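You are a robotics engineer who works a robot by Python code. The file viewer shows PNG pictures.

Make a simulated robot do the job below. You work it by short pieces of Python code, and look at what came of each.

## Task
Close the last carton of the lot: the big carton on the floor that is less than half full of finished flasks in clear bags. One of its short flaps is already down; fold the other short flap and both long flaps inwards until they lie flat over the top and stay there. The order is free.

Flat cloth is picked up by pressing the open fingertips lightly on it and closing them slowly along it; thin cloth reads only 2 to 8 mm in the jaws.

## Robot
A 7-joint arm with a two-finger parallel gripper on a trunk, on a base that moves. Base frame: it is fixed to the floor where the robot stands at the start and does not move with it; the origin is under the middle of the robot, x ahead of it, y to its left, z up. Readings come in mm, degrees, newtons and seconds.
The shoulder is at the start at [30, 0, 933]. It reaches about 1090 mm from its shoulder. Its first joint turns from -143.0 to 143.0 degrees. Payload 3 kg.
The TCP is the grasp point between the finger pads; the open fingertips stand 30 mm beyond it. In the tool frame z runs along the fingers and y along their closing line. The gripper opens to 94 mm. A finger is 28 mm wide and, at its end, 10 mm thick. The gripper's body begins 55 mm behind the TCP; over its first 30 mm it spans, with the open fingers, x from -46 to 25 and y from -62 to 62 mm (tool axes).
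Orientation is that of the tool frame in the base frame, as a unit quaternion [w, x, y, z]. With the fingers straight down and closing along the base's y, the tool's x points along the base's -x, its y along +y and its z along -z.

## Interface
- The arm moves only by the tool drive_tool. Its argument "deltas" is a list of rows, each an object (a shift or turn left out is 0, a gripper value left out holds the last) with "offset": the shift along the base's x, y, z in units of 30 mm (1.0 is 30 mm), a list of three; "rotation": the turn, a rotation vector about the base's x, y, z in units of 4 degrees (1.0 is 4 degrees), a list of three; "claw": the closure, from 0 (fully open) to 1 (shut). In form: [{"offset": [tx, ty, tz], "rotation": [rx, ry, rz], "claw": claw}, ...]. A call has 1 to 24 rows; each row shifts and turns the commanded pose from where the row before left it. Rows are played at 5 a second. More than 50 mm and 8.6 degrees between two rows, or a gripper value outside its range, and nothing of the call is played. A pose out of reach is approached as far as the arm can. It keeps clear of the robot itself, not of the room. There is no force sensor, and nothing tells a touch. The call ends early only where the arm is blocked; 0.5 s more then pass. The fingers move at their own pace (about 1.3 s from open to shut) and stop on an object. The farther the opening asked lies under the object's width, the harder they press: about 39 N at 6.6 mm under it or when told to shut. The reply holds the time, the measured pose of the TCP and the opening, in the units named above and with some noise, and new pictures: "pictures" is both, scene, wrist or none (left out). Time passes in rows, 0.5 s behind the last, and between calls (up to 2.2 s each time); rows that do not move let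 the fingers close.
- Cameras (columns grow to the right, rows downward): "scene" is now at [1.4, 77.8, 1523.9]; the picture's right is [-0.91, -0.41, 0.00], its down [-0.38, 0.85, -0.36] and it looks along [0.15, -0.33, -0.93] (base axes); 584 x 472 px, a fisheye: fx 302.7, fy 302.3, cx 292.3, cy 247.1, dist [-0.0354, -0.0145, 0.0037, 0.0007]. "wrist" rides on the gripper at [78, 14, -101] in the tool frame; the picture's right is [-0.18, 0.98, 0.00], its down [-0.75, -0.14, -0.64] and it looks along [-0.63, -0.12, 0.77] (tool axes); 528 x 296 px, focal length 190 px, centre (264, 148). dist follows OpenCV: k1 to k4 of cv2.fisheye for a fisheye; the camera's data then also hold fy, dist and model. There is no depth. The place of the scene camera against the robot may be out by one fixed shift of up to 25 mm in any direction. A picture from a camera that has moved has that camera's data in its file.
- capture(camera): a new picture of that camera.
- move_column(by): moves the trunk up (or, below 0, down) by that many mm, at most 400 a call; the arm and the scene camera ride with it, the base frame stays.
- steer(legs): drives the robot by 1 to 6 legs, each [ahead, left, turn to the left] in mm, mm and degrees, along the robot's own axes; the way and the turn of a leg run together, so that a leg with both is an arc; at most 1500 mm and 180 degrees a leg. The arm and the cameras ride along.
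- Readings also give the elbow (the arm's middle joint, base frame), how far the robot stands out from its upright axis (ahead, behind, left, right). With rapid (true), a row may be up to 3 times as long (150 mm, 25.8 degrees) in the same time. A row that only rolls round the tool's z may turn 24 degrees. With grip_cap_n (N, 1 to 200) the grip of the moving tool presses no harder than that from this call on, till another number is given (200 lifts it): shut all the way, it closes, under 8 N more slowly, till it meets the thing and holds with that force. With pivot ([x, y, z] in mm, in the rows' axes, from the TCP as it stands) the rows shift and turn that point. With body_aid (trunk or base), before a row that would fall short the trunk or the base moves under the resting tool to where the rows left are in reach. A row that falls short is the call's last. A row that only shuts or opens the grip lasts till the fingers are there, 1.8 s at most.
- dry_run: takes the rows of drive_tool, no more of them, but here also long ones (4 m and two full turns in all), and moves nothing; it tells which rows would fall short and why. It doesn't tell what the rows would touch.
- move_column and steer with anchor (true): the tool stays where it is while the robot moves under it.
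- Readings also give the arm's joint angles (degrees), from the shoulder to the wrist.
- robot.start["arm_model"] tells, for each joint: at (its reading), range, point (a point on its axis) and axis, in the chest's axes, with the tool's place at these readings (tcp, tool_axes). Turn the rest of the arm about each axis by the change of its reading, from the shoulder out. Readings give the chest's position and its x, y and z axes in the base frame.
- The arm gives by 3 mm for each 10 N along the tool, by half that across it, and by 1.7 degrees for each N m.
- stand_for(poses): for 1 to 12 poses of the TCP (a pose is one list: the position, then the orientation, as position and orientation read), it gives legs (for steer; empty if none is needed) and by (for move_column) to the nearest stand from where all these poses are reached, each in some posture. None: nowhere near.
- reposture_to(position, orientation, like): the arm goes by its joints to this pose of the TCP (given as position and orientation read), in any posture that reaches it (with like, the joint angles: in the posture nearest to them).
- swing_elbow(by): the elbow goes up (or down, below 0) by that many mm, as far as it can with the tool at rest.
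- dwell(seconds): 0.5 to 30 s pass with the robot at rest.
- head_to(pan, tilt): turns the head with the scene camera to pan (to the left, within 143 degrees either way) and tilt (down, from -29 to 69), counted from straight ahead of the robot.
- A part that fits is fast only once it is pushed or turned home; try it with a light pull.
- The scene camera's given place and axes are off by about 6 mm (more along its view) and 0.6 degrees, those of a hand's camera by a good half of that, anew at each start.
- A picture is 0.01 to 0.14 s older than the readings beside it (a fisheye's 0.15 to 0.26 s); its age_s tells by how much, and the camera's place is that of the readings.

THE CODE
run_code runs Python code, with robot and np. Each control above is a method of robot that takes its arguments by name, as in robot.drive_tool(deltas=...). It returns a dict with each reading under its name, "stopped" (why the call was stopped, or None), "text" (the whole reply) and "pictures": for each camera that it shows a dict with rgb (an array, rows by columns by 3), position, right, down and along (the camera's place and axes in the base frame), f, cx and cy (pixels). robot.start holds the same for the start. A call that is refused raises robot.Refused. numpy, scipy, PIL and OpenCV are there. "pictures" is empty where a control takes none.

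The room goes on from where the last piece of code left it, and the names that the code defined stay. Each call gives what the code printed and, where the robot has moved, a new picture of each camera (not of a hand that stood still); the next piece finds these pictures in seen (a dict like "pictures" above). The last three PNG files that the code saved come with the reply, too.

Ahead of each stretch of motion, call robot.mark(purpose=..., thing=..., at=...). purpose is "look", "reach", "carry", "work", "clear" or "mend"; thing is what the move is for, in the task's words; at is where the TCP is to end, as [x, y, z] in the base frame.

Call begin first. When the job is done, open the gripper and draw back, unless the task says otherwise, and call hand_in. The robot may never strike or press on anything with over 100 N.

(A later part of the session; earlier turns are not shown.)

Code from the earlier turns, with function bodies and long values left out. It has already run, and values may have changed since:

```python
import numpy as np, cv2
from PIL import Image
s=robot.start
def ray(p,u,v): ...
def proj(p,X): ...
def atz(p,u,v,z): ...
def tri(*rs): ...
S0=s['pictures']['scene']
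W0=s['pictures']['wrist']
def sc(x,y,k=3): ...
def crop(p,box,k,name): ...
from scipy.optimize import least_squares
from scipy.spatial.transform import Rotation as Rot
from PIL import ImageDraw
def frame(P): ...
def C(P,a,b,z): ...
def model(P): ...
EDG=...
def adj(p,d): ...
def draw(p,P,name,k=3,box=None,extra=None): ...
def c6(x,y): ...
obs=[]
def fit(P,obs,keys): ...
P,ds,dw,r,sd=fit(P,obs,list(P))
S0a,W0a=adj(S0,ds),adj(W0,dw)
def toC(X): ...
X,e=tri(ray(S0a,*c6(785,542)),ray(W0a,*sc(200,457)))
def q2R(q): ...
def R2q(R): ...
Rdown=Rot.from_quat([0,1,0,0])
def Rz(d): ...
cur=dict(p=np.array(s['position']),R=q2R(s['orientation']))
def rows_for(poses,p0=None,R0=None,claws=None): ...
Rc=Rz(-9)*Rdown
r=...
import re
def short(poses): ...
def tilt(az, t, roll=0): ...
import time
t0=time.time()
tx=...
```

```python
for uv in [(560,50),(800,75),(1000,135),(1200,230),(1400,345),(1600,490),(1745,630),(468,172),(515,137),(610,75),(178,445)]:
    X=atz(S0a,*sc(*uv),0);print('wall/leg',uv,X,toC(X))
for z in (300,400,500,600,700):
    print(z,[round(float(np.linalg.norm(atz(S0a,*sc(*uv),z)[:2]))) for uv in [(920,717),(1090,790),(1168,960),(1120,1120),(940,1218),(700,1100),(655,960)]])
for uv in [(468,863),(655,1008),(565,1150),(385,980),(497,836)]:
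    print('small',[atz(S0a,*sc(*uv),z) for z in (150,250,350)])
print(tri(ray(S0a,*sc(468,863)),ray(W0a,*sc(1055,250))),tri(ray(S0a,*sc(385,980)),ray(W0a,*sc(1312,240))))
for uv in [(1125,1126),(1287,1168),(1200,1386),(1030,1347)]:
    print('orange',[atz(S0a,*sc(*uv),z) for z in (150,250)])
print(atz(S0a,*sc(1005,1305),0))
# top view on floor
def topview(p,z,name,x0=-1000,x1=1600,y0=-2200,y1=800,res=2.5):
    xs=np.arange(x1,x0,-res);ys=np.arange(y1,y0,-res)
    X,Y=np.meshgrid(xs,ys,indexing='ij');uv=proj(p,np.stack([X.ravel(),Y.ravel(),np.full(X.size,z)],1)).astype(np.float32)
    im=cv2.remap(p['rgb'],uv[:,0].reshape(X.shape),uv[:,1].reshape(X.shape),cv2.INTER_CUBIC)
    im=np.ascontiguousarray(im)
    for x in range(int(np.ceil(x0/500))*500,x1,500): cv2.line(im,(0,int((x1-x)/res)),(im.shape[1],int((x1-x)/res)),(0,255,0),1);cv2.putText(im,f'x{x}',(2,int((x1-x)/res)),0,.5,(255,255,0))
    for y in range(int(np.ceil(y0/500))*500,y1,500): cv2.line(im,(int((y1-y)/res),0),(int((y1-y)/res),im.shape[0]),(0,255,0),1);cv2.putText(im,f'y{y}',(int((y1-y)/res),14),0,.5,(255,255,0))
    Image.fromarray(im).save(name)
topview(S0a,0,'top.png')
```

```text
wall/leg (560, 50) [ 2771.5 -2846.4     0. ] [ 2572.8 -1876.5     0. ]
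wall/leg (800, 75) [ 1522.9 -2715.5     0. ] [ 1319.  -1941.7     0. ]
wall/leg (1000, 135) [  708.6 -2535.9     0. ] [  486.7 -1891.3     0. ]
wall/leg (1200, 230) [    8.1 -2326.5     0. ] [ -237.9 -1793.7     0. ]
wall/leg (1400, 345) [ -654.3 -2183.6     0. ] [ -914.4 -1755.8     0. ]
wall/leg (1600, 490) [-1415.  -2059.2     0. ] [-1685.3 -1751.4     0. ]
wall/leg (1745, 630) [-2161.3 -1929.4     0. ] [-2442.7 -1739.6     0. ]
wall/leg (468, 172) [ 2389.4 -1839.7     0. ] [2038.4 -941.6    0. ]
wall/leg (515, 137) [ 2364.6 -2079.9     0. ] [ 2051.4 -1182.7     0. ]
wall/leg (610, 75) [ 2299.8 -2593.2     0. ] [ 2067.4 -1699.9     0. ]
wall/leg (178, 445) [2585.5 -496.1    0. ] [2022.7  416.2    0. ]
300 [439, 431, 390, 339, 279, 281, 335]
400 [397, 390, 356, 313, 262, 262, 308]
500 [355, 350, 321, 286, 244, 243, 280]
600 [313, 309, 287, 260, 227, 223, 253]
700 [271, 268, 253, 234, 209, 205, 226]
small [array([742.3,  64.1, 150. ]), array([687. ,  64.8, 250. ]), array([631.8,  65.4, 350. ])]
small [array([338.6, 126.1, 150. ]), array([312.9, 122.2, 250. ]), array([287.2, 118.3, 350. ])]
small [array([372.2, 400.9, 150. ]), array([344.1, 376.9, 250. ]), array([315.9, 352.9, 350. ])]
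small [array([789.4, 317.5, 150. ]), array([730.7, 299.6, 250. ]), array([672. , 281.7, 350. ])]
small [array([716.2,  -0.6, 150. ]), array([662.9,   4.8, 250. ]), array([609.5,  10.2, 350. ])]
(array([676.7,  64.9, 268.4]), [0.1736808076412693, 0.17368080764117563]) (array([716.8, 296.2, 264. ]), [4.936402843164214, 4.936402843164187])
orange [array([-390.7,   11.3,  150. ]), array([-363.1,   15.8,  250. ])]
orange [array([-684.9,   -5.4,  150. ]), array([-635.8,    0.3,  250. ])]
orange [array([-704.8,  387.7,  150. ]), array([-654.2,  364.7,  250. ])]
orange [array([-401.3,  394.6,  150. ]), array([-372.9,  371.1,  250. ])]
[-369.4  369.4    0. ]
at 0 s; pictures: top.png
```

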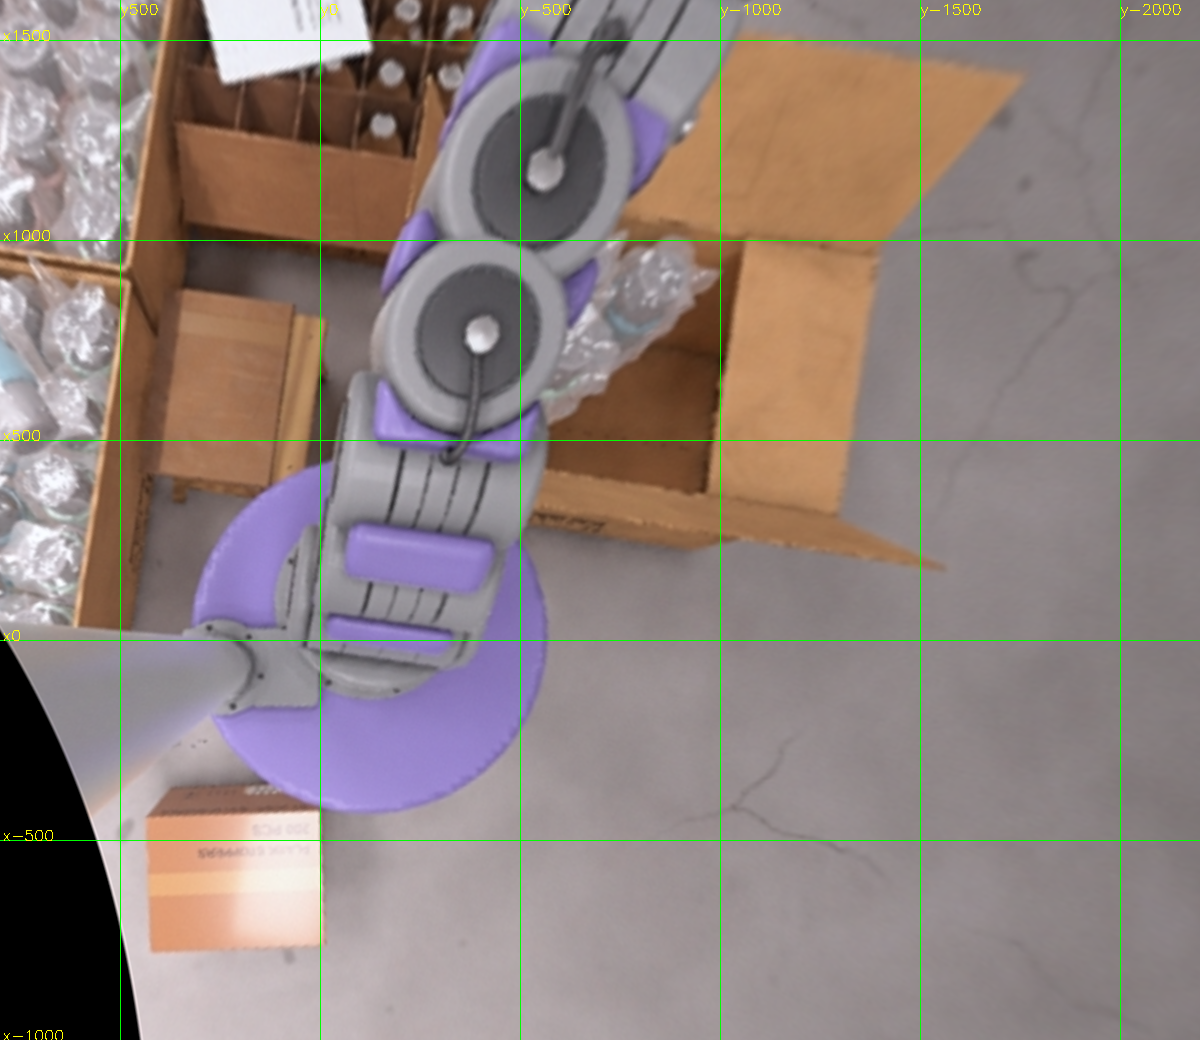

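```python
from scipy.spatial.transform import Slerp
from scipy.interpolate import PchipInterpolator
def tcp_from_tip(tip,R): return np.array(tip)-R.apply([0,0,30.])
def lean(az,t,yaw):  # hand yawed by yaw, fingers leaning by t toward azimuth az
    ax=np.array([np.sin(np.radians(az)),-np.cos(np.radians(az)),0])
    return Rot.from_rotvec(ax*np.radians(t))*Rz(yaw)*Rdown
def smooth(keys,step=32,rstep=6,ease=True,nmax=None):
    # keys: list of (tcp,R) incl. start; gives evenly spaced poses on a smooth curve
    pts=np.array([k[0] for k in keys]);Rs=Rot.concatenate([k[1] for k in keys])
    d=np.maximum(np.linalg.norm(np.diff(pts,axis=0),axis=1)/step,np.degrees((Rs[1:]*Rs[:-1].inv()).magnitude())/rstep)
    t=np.r_[0,np.cumsum(np.maximum(d,1e-3))];f=PchipInterpolator(t,pts);sl=Slerp(t,Rs)
    n=max(1,int(np.ceil(t[-1])));w=np.ones(n)
    if ease: w=np.r_[.6,np.ones(max(n-1,0)),.6,.3]
    u=np.minimum(np.cumsum(w)/w.sum()*t[-1],t[-1])
    return [(f(x),sl(x)) for x in u]
def upd(r):
    cur['p']=np.array(r['position']);cur['R']=q2R(r['orientation']);cur['r']=r
    print({k:r[k] for k in('time','position','orientation','width','joint angles','elbow','robot x, y, heading','trunk travel left (down, up)','stopped') if k in r})
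H=P['H'];Lh=P['L']/2;Wh=P['W']/2
aS=-110
def key(a,b,z,R): return (tcp_from_tip(C(P,a,b,z),R),R)
R0_=lean(-45,0,-9)
reachS=[(cur['p'],cur['R']),key(-92,510,645,lean(-45,0,-5)),key(-104,540,620,R0_),key(aS,540,578,R0_)]
foldS=[reachS[-1],key(aS,470,590,R0_)]
for th,t in((90,0),(70,3),(50,7),(30,12),(15,16),(5,18)):
    a=np.radians(th);off=10*np.sin(a)+4
    foldS.append(key(aS,Lh-200*np.cos(a)+off*np.sin(a),H+200*np.sin(a)+off*np.cos(a),lean(-45,t,-9)))
foldS.append(key(aS,Lh-200,H-3,lean(-45,18,-9)))
pR=smooth(reachS,step=35);pF=smooth(foldS,step=28)
print(len(pR),len(pF));print(short(pR+pF[:24-len(pR)]));print(short(pF))
for p,R in pR+pF: print(p,toC(p+R.apply([0,0,30])))
```

```text
7 20
every row is in reach
every row is in reach
[ 516.9 -127.1  678.7] [-78.2 458.2 648.7]
[514.5 -98.4 677.4] [-85.1 486.1 647.4]
[511.2 -72.7 674.8] [-92.3 511.  644.8]
[506.2 -46.5 659. ] [-101.4  536.1  629. ]
[501.6 -41.7 635.4] [-106.6  540.2  605.4]
[499.3 -41.3 617.8] [-108.9  540.1  587.8]
[498.2 -41.3 608. ] [-110.  540.  578.]
[495.9 -56.4 610.5] [-110.   524.7  580.5]
[491.9 -81.5 614.8] [-110.   499.3  584.8]
[ 487.9 -106.6  619.3] [-110.   473.9  589.3]
[ 484.  -131.6  624.7] [-110.   448.6  594.7]
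[ 480.1 -156.6  630.7] [-109.9  423.3  600.7]
[ 476.1 -181.6  634.2] [-110.   398.   604.2]
[ 471.8 -207.   633.4] [-109.9  371.9  603.4]
[ 467.3 -232.6  630.4] [-109.9  345.6  600.5]
[ 462.8 -257.1  626.1] [-110.   320.3  596.2]
[ 458.5 -280.9  617.1] [-109.9  295.7  587.2]
[ 454.3 -303.4  603.6] [-110.   272.4  573.7]
[ 450.4 -323.3  588.5] [-110.   251.7  558.8]
[ 446.8 -341.6  570.1] [-110.   232.5  540.6]
[ 443.6 -357.3  549.4] [-110.   215.9  519.9]
[ 440.8 -369.7  527.4] [-110.   202.6  498.2]
[ 438.4 -379.7  503.3] [-110.   191.8  474.4]
[ 436.6 -386.2  478.6] [-110.1  184.6  449.8]
[ 435.6 -390.   453. ] [-110.   180.4  424.5]
[ 435.5 -390.8  437.6] [-110.   179.5  409.1]
[ 435.5 -391.   429.8] [-110.   179.4  401.3]
at 0 s; pictures: scene, wrist
```

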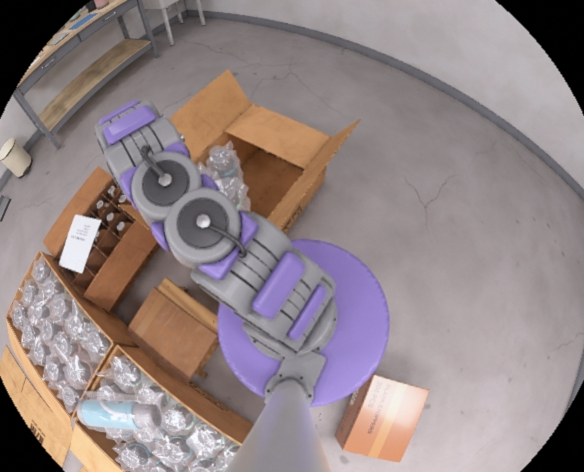

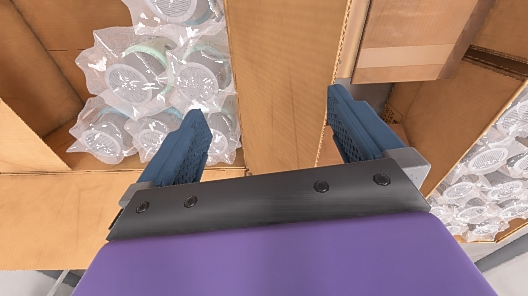

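```python
pR=smooth(reachS,step=22)
robot.mark(purpose='reach',thing='the other short flap',at=[float(v) for v in pR[-1][0]])
r=robot.drive_tool(deltas=rows_for(pR,claws=[1]*len(pR)),pictures='both');upd(r)
S1,W1=r['pictures']['scene'],r['pictures']['wrist']
draw(adj(S1,ds),P,'a.png',5,(90,50,390,330));draw(W1,P,'b.png')
```

```text
{'time': 3.2, 'position': [497.5, -42.4, 609.7], 'orientation': [0.002, 0.076, 0.997, -0.001], 'width': 0.0, 'joint angles': [3.0, 24.9, 2.4, 24.3, -11.0, 2.5, 12.0], 'elbow': [463.1, -41.7, 1071.2], 'robot x, y, heading': [-0.4, -0.7, -0.0], 'trunk travel left (down, up)': [-25.0, 365.0], 'stopped': None}
at 3 s; pictures: scene, wrist, a.png, b.png
```

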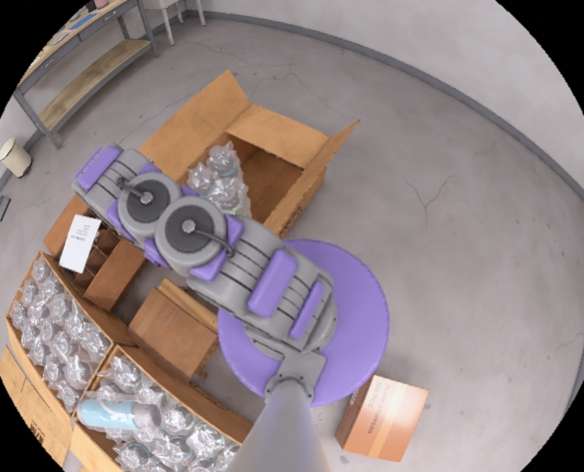

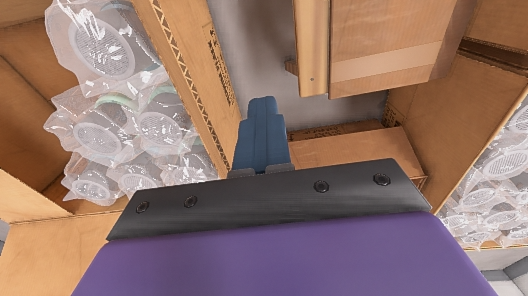

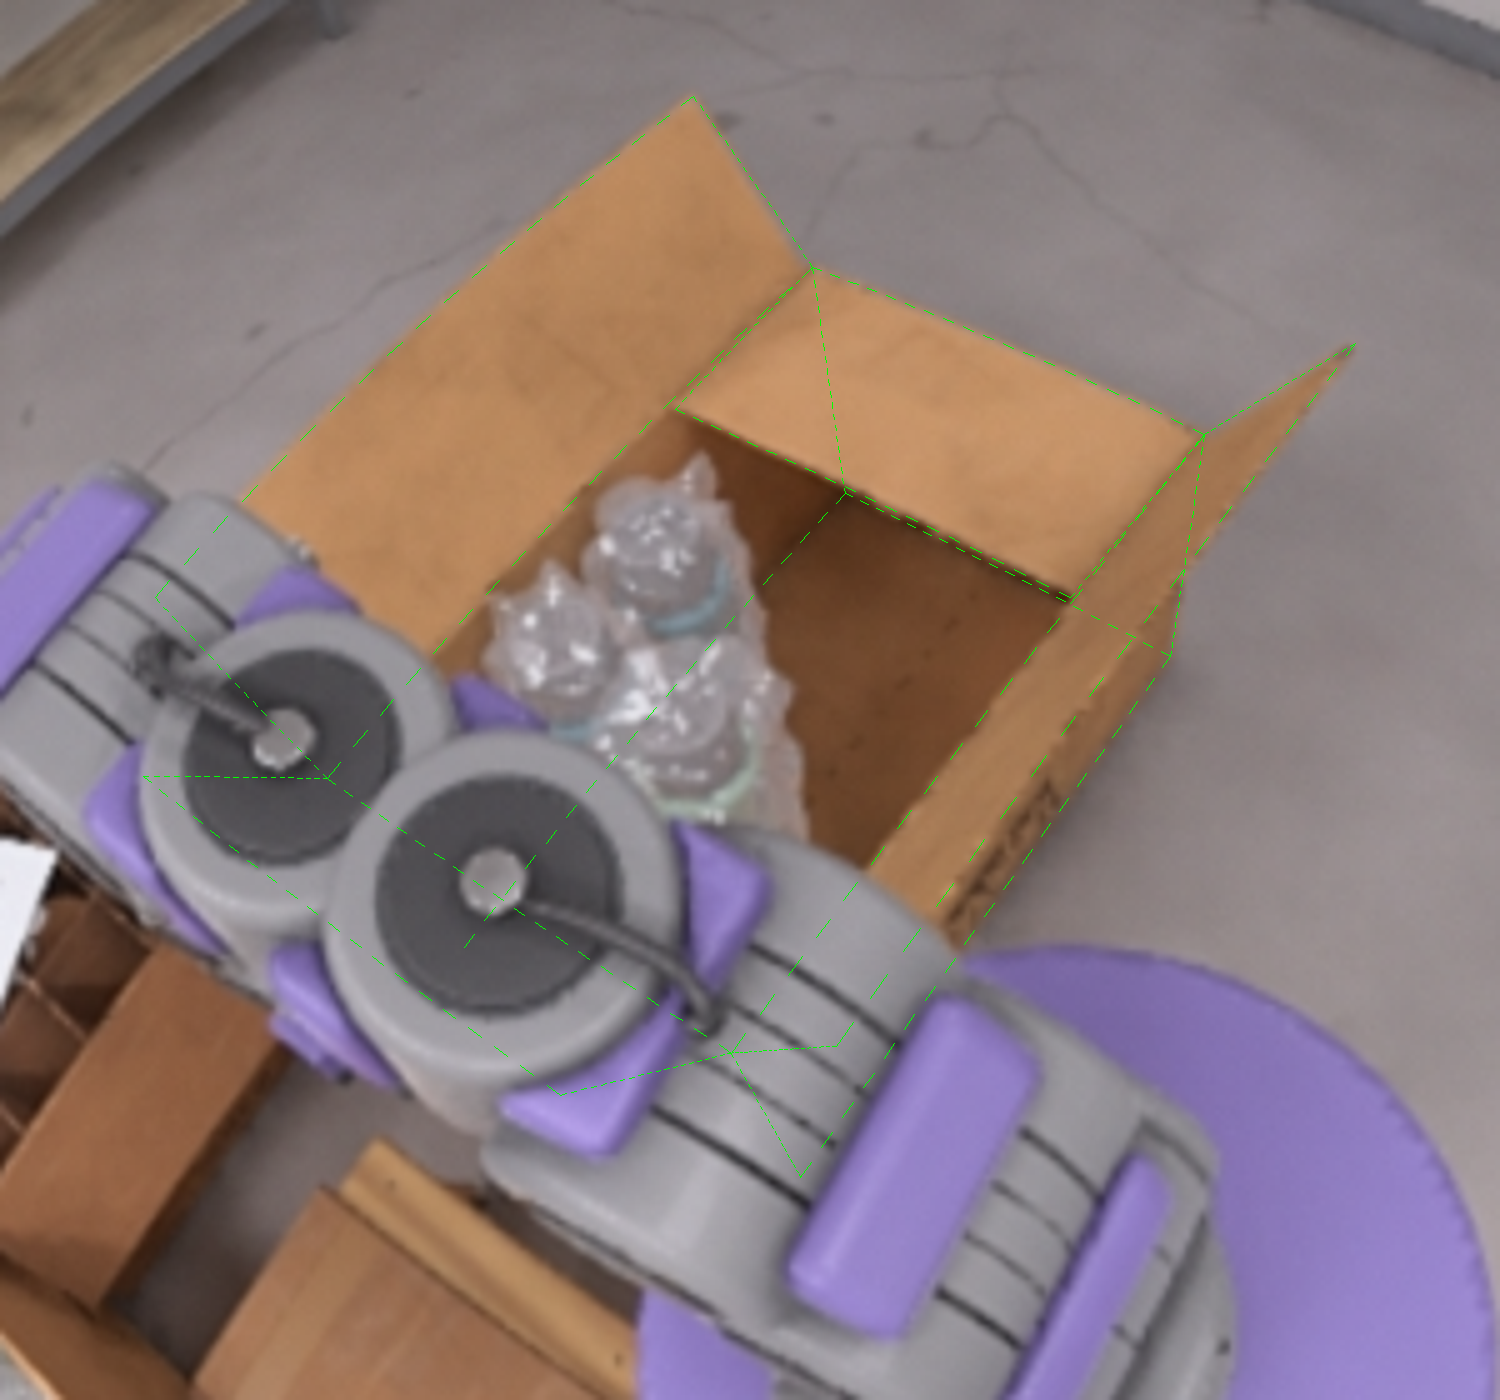

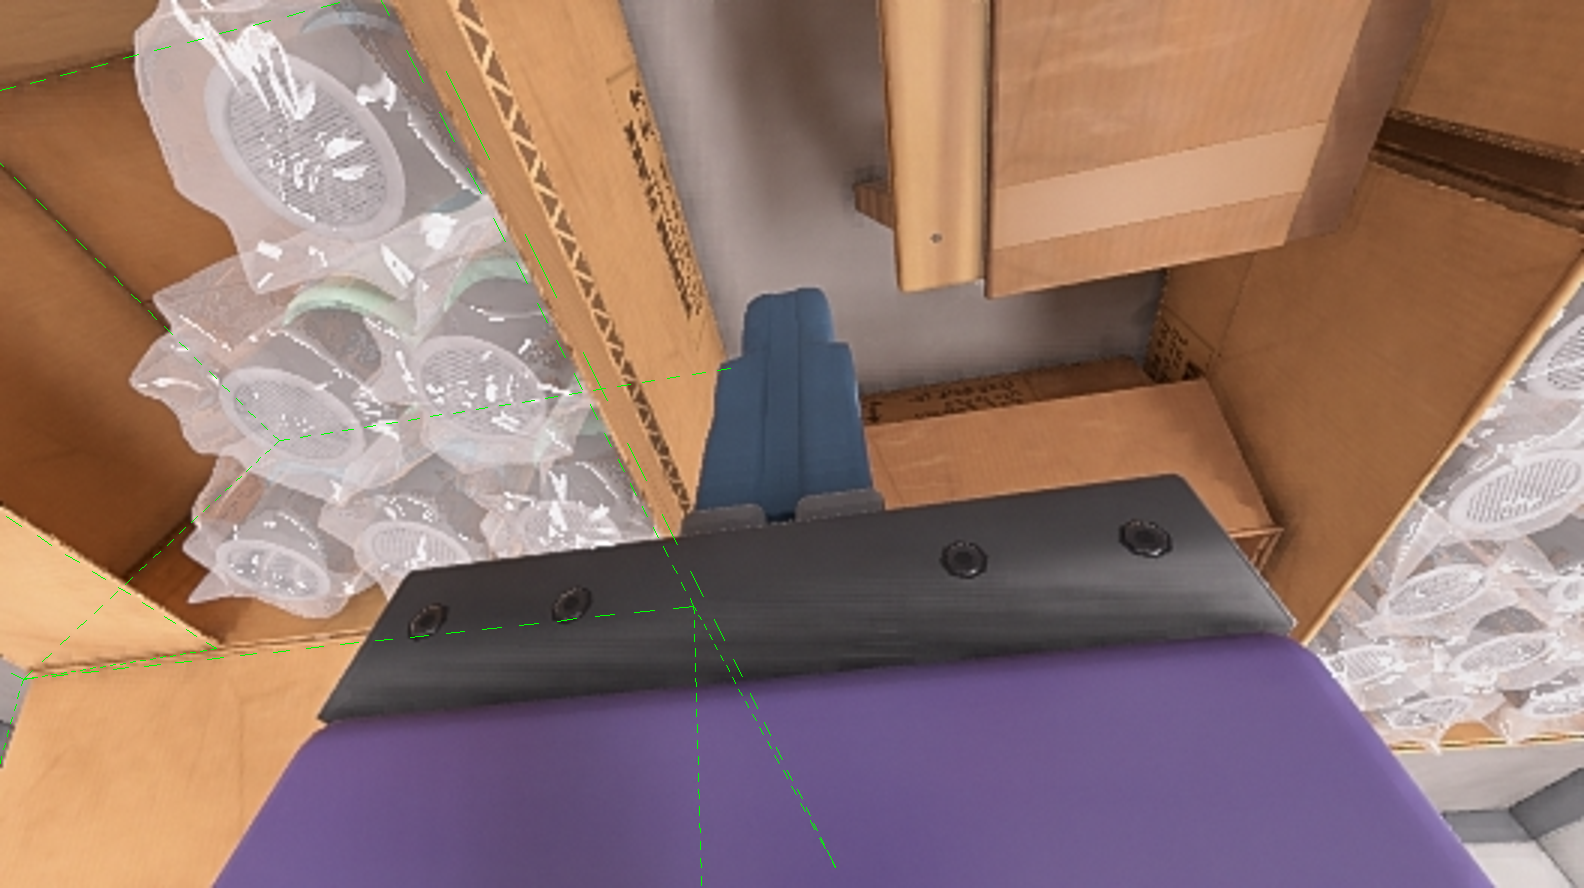

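```python
robot.mark(purpose='work',thing='the other short flap',at=[float(v) for v in pF[-1][0]])
r=robot.drive_tool(deltas=rows_for(pF,claws=[1]*len(pF)),pictures='both');upd(r)
S2,W2=r['pictures']['scene'],r['pictures']['wrist']
P['aL']=0
draw(adj(S2,ds),P,'a.png',5,(90,50,390,330));draw(W2,P,'b.png')
print(pF[-1][0],R2q(pF[-1][1]))
```

```text
{'time': 7.8, 'position': [435.8, -390.9, 429.3], 'orientation': [0.118, 0.078, 0.985, -0.101], 'width': 0.0, 'joint angles': [40.9, 36.7, 1.8, 14.0, -12.8, -1.4, -22.1], 'elbow': [345.4, -298.4, 871.0], 'robot x, y, heading': [-0.4, -0.7, -0.0], 'trunk travel left (down, up)': [-25.0, 365.0], 'stopped': None}
[ 435.5 -391.   429.8] [0.11895370044204102, 0.07749313406403023, 0.9846436270654023, -0.10159605801195426]
at 8 s; pictures: scene, wrist, a.png, b.png
```

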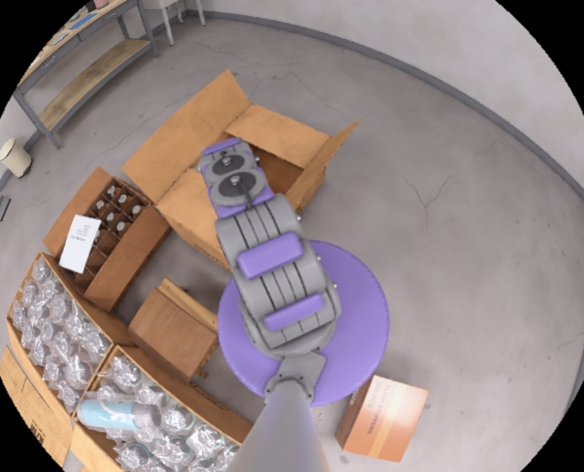

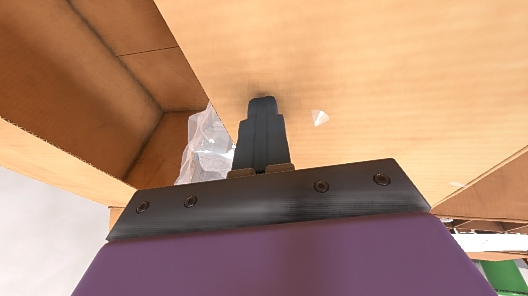

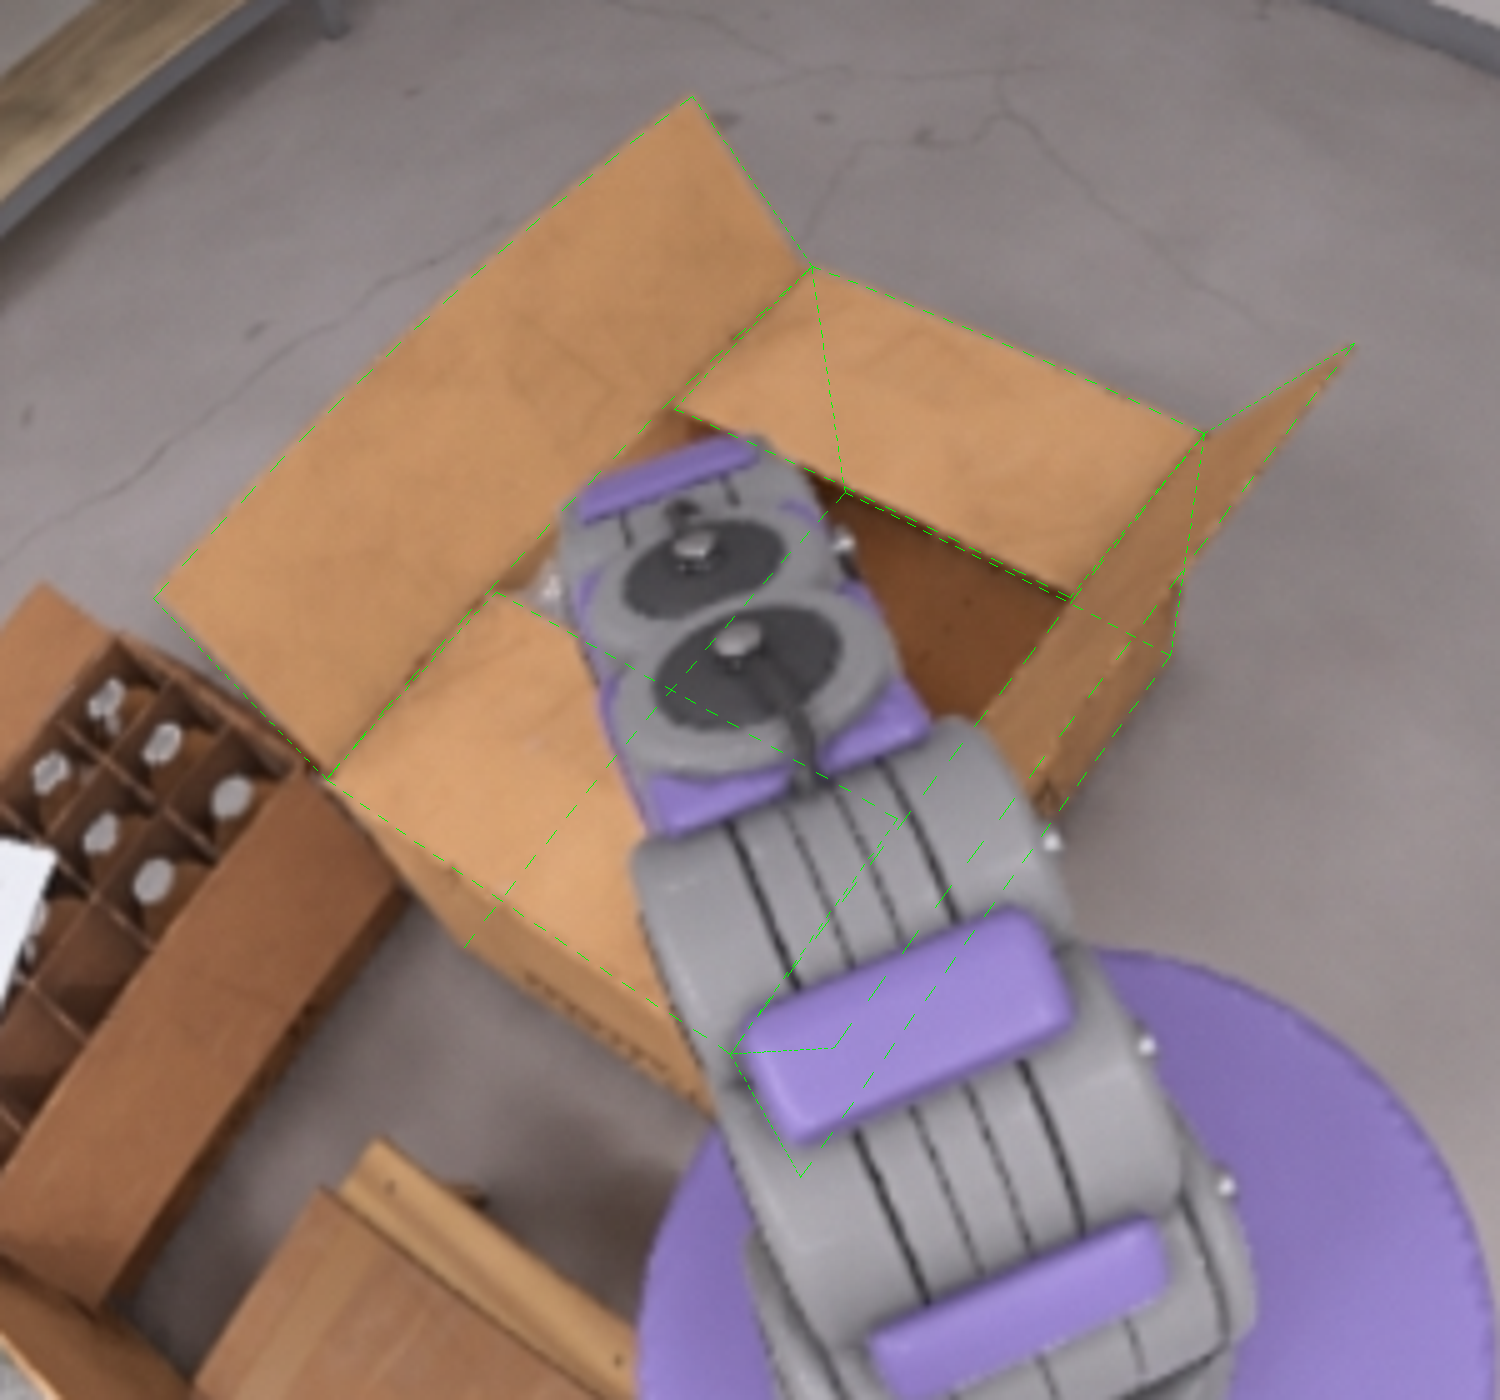

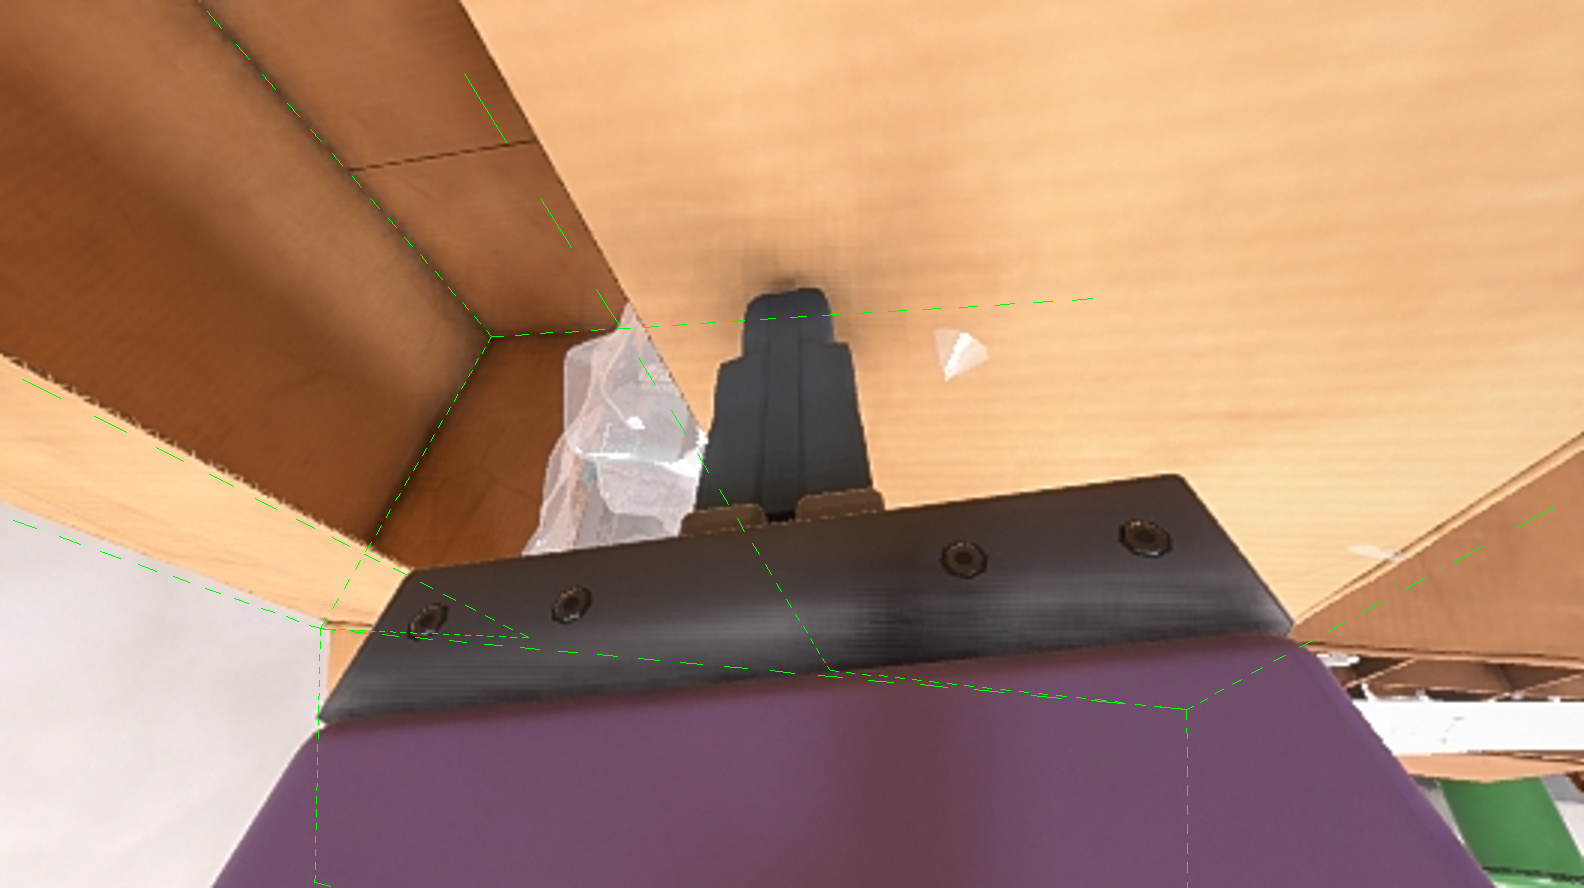

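```python
cmd=dict(p=pF[-1][0],R=pF[-1][1])
def go(poses,claw=1,pictures='both',fromcmd=True):
    rows=rows_for(poses,cmd['p'],cmd['R'],claws=[claw]*len(poses)) if fromcmd else rows_for(poses,claws=[claw]*len(poses))
    r=robot.drive_tool(deltas=rows,pictures=pictures);upd(r);cmd.update(p=poses[-1][0],R=poses[-1][1]);print('aim',cmd['p'],'off',cur['p']-cmd['p']);return r
keys=[(cmd['p'],cmd['R']),(cmd['p']+np.array([2,4,70]),lean(-45,14,-7)),(np.array([470,-400,610.]),lean(-45,5,-3)),(np.array([500,-420,700.]),Rdown)]
pL=smooth(keys,step=40);print(short(pL))
robot.mark(purpose='clear',thing='the other short flap',at=[500,-420,700])
r=go(pL)
S3,W3=r['pictures']['scene'],r['pictures']['wrist'];print(r['stands out'])
draw(adj(S3,ds),P,'a.png',5,(90,50,390,330));draw(W3,P,'b.png')
```

```text
every row is in reach
{'time': 11.2, 'position': [501.1, -419.5, 698.4], 'orientation': [0.001, 0.001, 1.0, 0.002], 'width': 0.0, 'joint angles': [57.8, 26.6, -12.3, 12.4, 5.8, 16.6, -37.3], 'elbow': [375.1, -321.6, 1101.8], 'robot x, y, heading': [-0.4, -0.7, -0.0], 'trunk travel left (down, up)': [-25.0, 365.0], 'stopped': None}
aim [ 500. -420.  700.] off [ 1.1  0.5 -1.6]
[568.0, 287.0, 262.0, 486.0]
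at 11 s; pictures: scene, wrist, a.png, b.png
```

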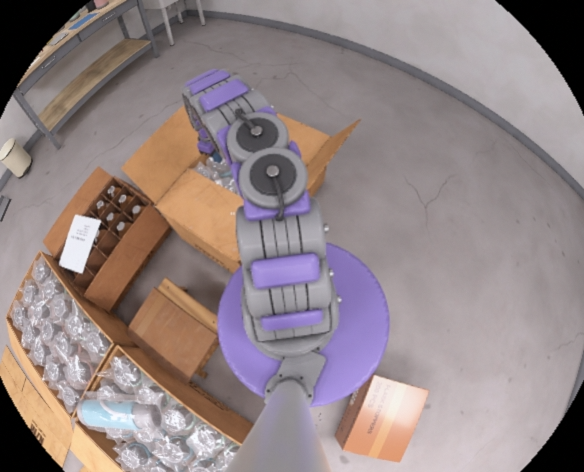

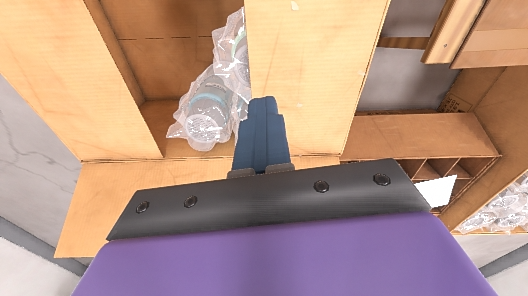

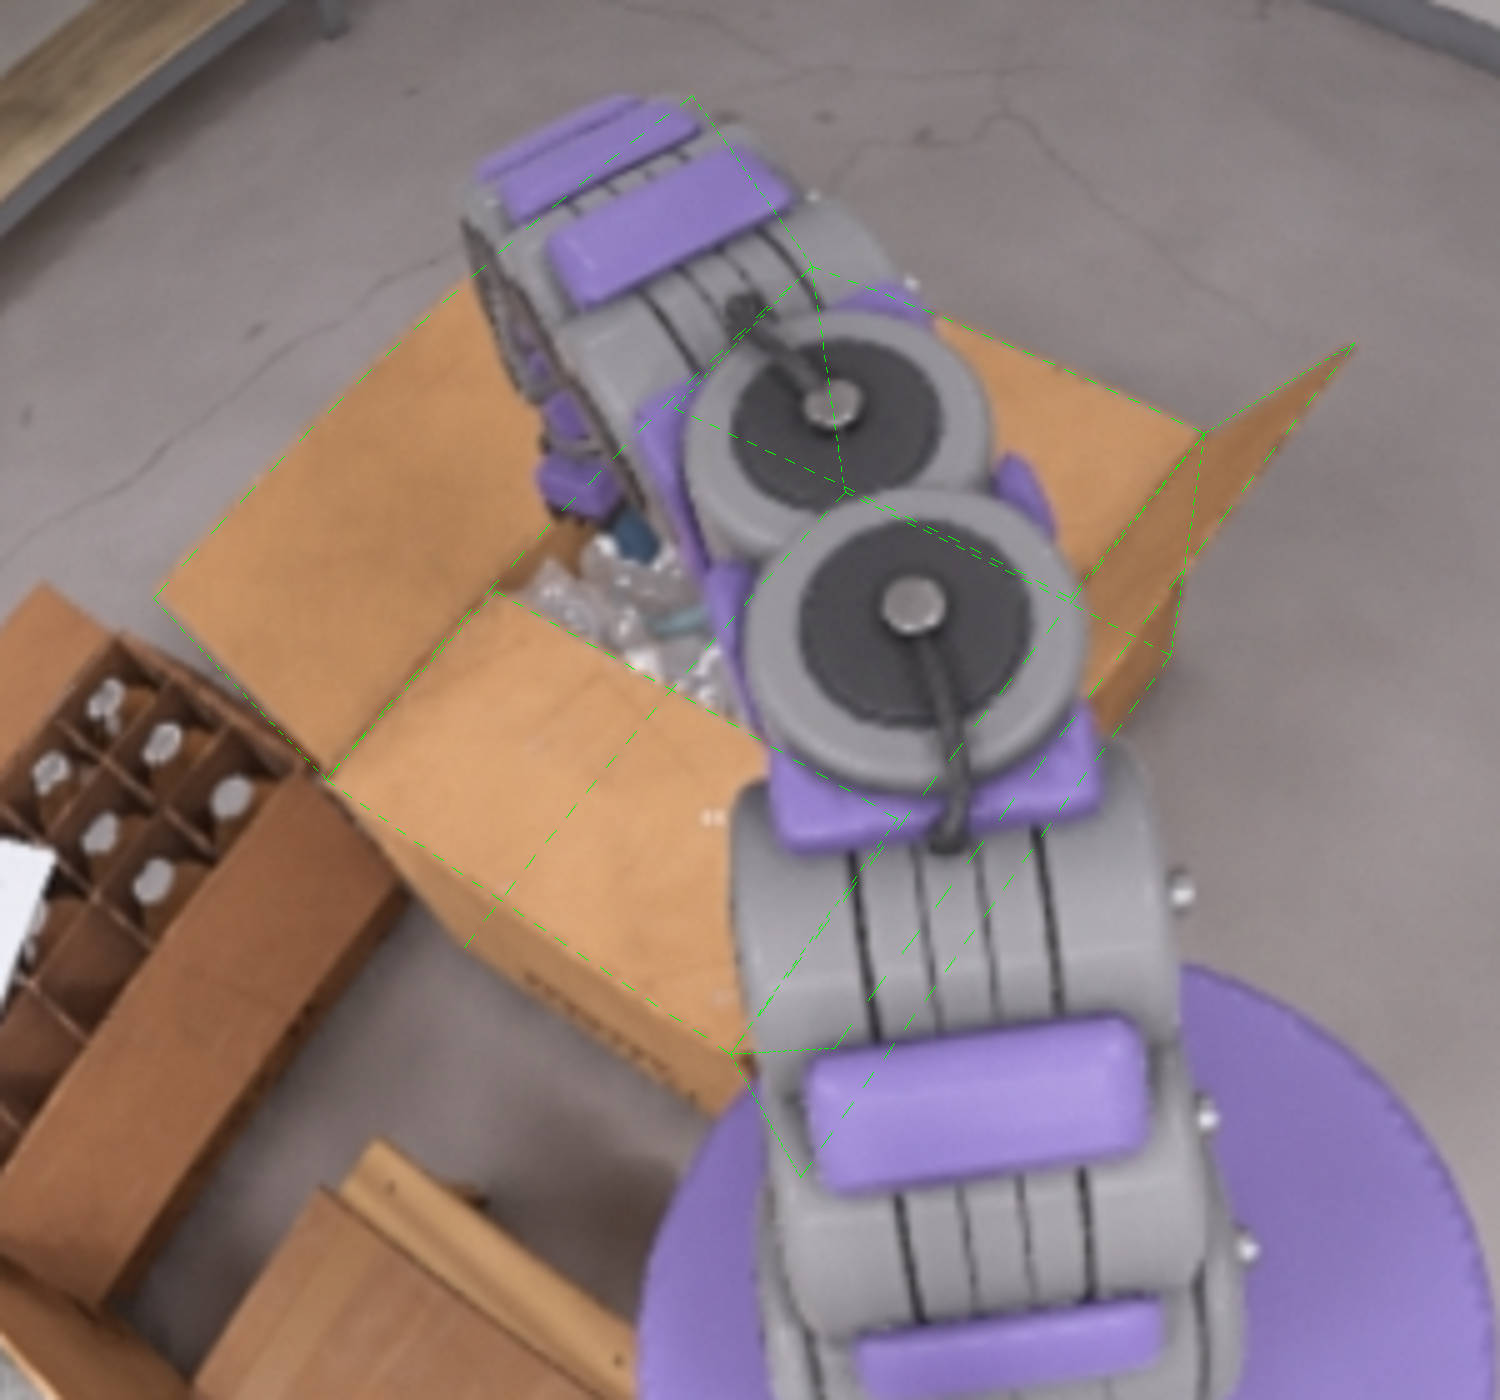

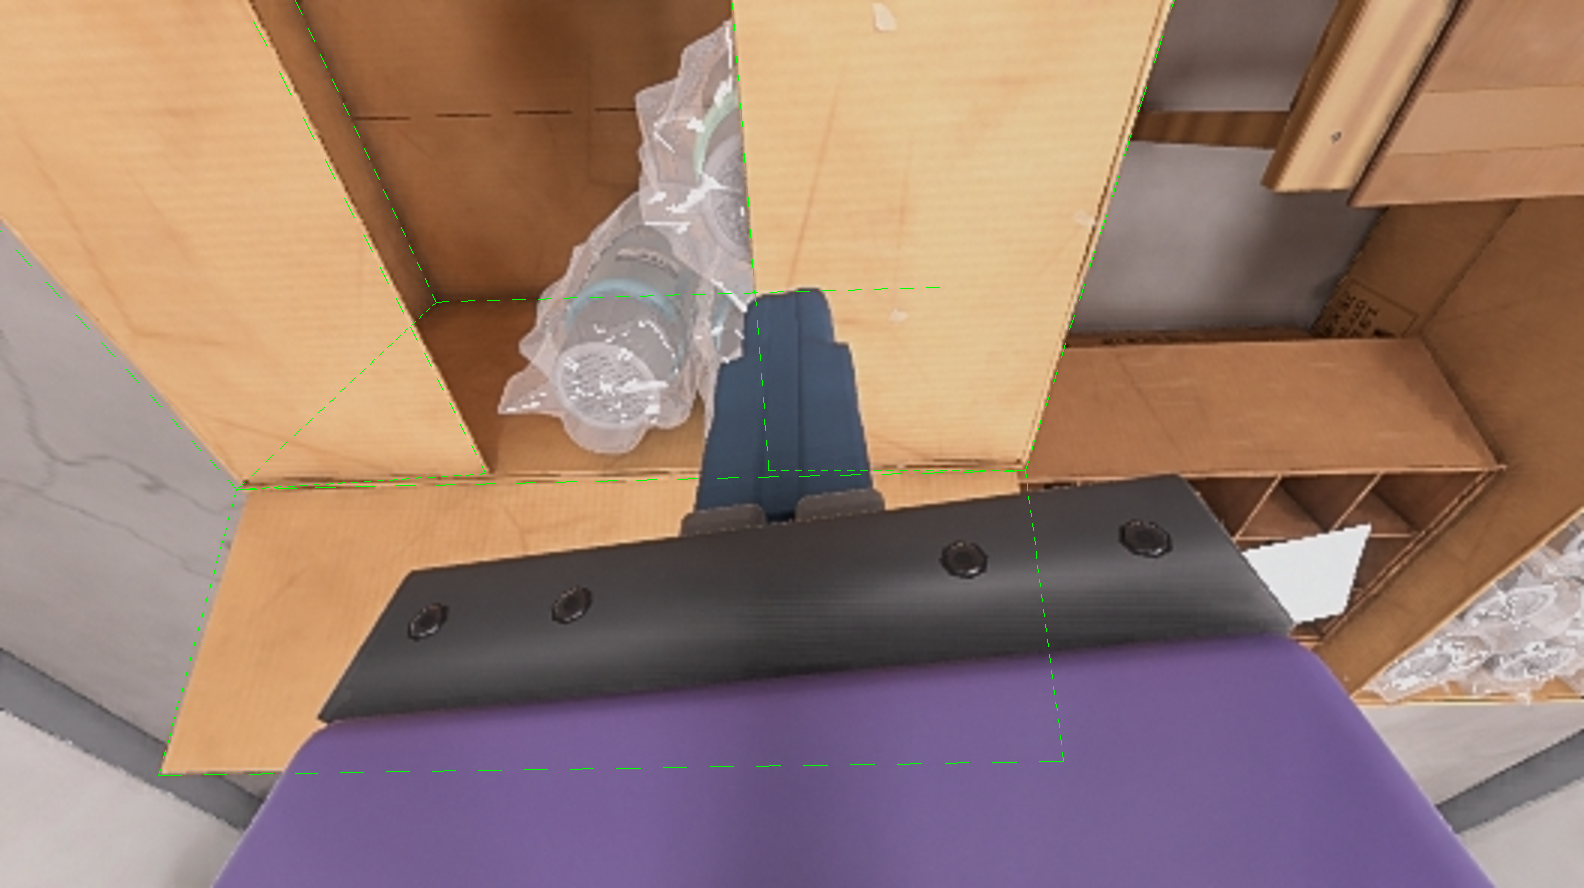

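```python
def roll(legs,st=(-0.4,-0.7,0.),n=40):
    x,y,h=st;out=[]
    for A,Lf,T in legs:
        for i in range(n):
            m=np.radians(h+T/n/2);x+=(A*np.cos(m)-Lf*np.sin(m))/n;y+=(A*np.sin(m)+Lf*np.cos(m))/n;h+=T/n;out.append((x,y,h))
    return np.array(out)
def leg_to(st,en):
    T=en[2]-st[2];d=np.array(en[:2])-st[:2];m=np.radians(st[2]+T/2)
    k=1 if abs(T)<1e-6 else np.radians(T/2)/np.sin(np.radians(T/2))
    return [float(k*(d[0]*np.cos(m)+d[1]*np.sin(m))),float(k*(-d[0]*np.sin(m)+d[1]*np.cos(m))),float(T)]
def rectd(ab,a0,a1,b0,b1): return np.hypot(np.maximum(np.maximum(a0-ab[:,0],ab[:,0]-a1),0),np.maximum(np.maximum(b0-ab[:,1],ab[:,1]-b1),0))
def check(way):
    st=np.array([-0.4,-0.7,0]);legs=[]
    for a,b,h in way:
        en=np.r_[C(P,a,b,0)[:2],h];legs.append(leg_to(st,en));st=en
    tr=roll(legs);ab=np.array([toC([x,y,0])[:2] for x,y,h in tr])
    print(np.array(legs).tolist(),'\n wall',rectd(ab,-242,242,-380,380).min(),'flap',rectd(ab,-372,372,-380,380).min(),'flap late',rectd(ab[30:],-372,372,-380,380).min(),'small box',rectd(tr,-660,-360,5,380).min(),'end',tr[-1]);return legs
legs=check([(-675,-380,12),(-20,-730,81)])
legs=check([(-670,-480,12),(-20,-730,81)])
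legs=check([(-670,-470,12),(-20,-730,88)])
legs=check([(-660,-500,14),(-20,-730,81)])
```

```text
[[-292.32817706224876, -836.889080305697, 12.0], [88.19325440269247, -784.556595284515, 69.0]] 
 wall 319.2064078466814 flap 244.8205956344737 flap late 244.8205956344737 small box 342.823645877187 end [  389.2 -1309.8    81. ]
[[-313.364797429365, -934.9665323105742, 12.0], [172.75857082012558, -719.9154209901741, 69.0]] 
 wall 350.01056439019214 flap 253.43171744057258 flap late 290.62400922035204 small box 343.9564034515813 end [  389.2 -1309.8    81. ]
[[-310.7772170834937, -925.28816612738, 12.0], [120.96835605470767, -744.391235821974, 76.0]] 
 wall 350.0130242290014 flap 253.4672698266048 flap late 293.2193354414336 small box 343.91504003744984 end [  389.2 -1309.8    88. ]
[[-325.73004580681663, -952.0033865744107, 14.0], [171.4116812512668, -699.7354274819537, 67.0]] 
 wall 350.0097490484594 flap 253.75475488726758 flap late 293.49191484632473 small box 343.4679632418427 end [  389.2 -1309.8    81. ]
at 11 s; pictures: none, as the robot has not moved
```

```python
legs=check([(-670,-480,12),(-20,-730,81)])
endT=np.r_[np.array([389.2,-1309.8])+Rz(81).apply([500,-420,0])[:2],700]
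robot.mark(purpose='reach',thing='the far long flap',at=[float(v) for v in endT])
r=robot.steer(legs=[legs[0]]);upd(r);print(C(P,-670,-480,0),r['stands out'])
S4=r['pictures']['scene']
def adjh(p,h):
    R=Rz(h);return adj(p,np.r_[R.apply(ds[:3]),R.apply(ds[3:])])
draw(adjh(S4,r['robot x, y, heading'][2]),P,'a.png',3)
```

```text
[[-313.364797429365, -934.9665323105742, 12.0], [172.75857082012558, -719.9154209901741, 69.0]] 
 wall 350.01056439019214 flap 253.43171744057258 flap late 290.62400922035204 small box 343.9564034515813 end [  389.2 -1309.8    81. ]
{'time': 16.4, 'position': [375.5, -1260.5, 698.8], 'orientation': [-0.001, -0.11, 0.994, 0.002], 'width': 0.0, 'joint angles': [57.7, 26.5, -12.4, 12.5, 5.9, 16.5, -37.1], 'elbow': [231.3, -1195.5, 1104.9], 'robot x, y, heading': [-206.0, -964.0, 12.7], 'trunk travel left (down, up)': [-25.0, 365.0], 'stopped': None}
[-213.9 -961.5    0. ] [568.0, 299.0, 267.0, 485.0]
at 16 s; pictures: scene, wrist, a.png
```

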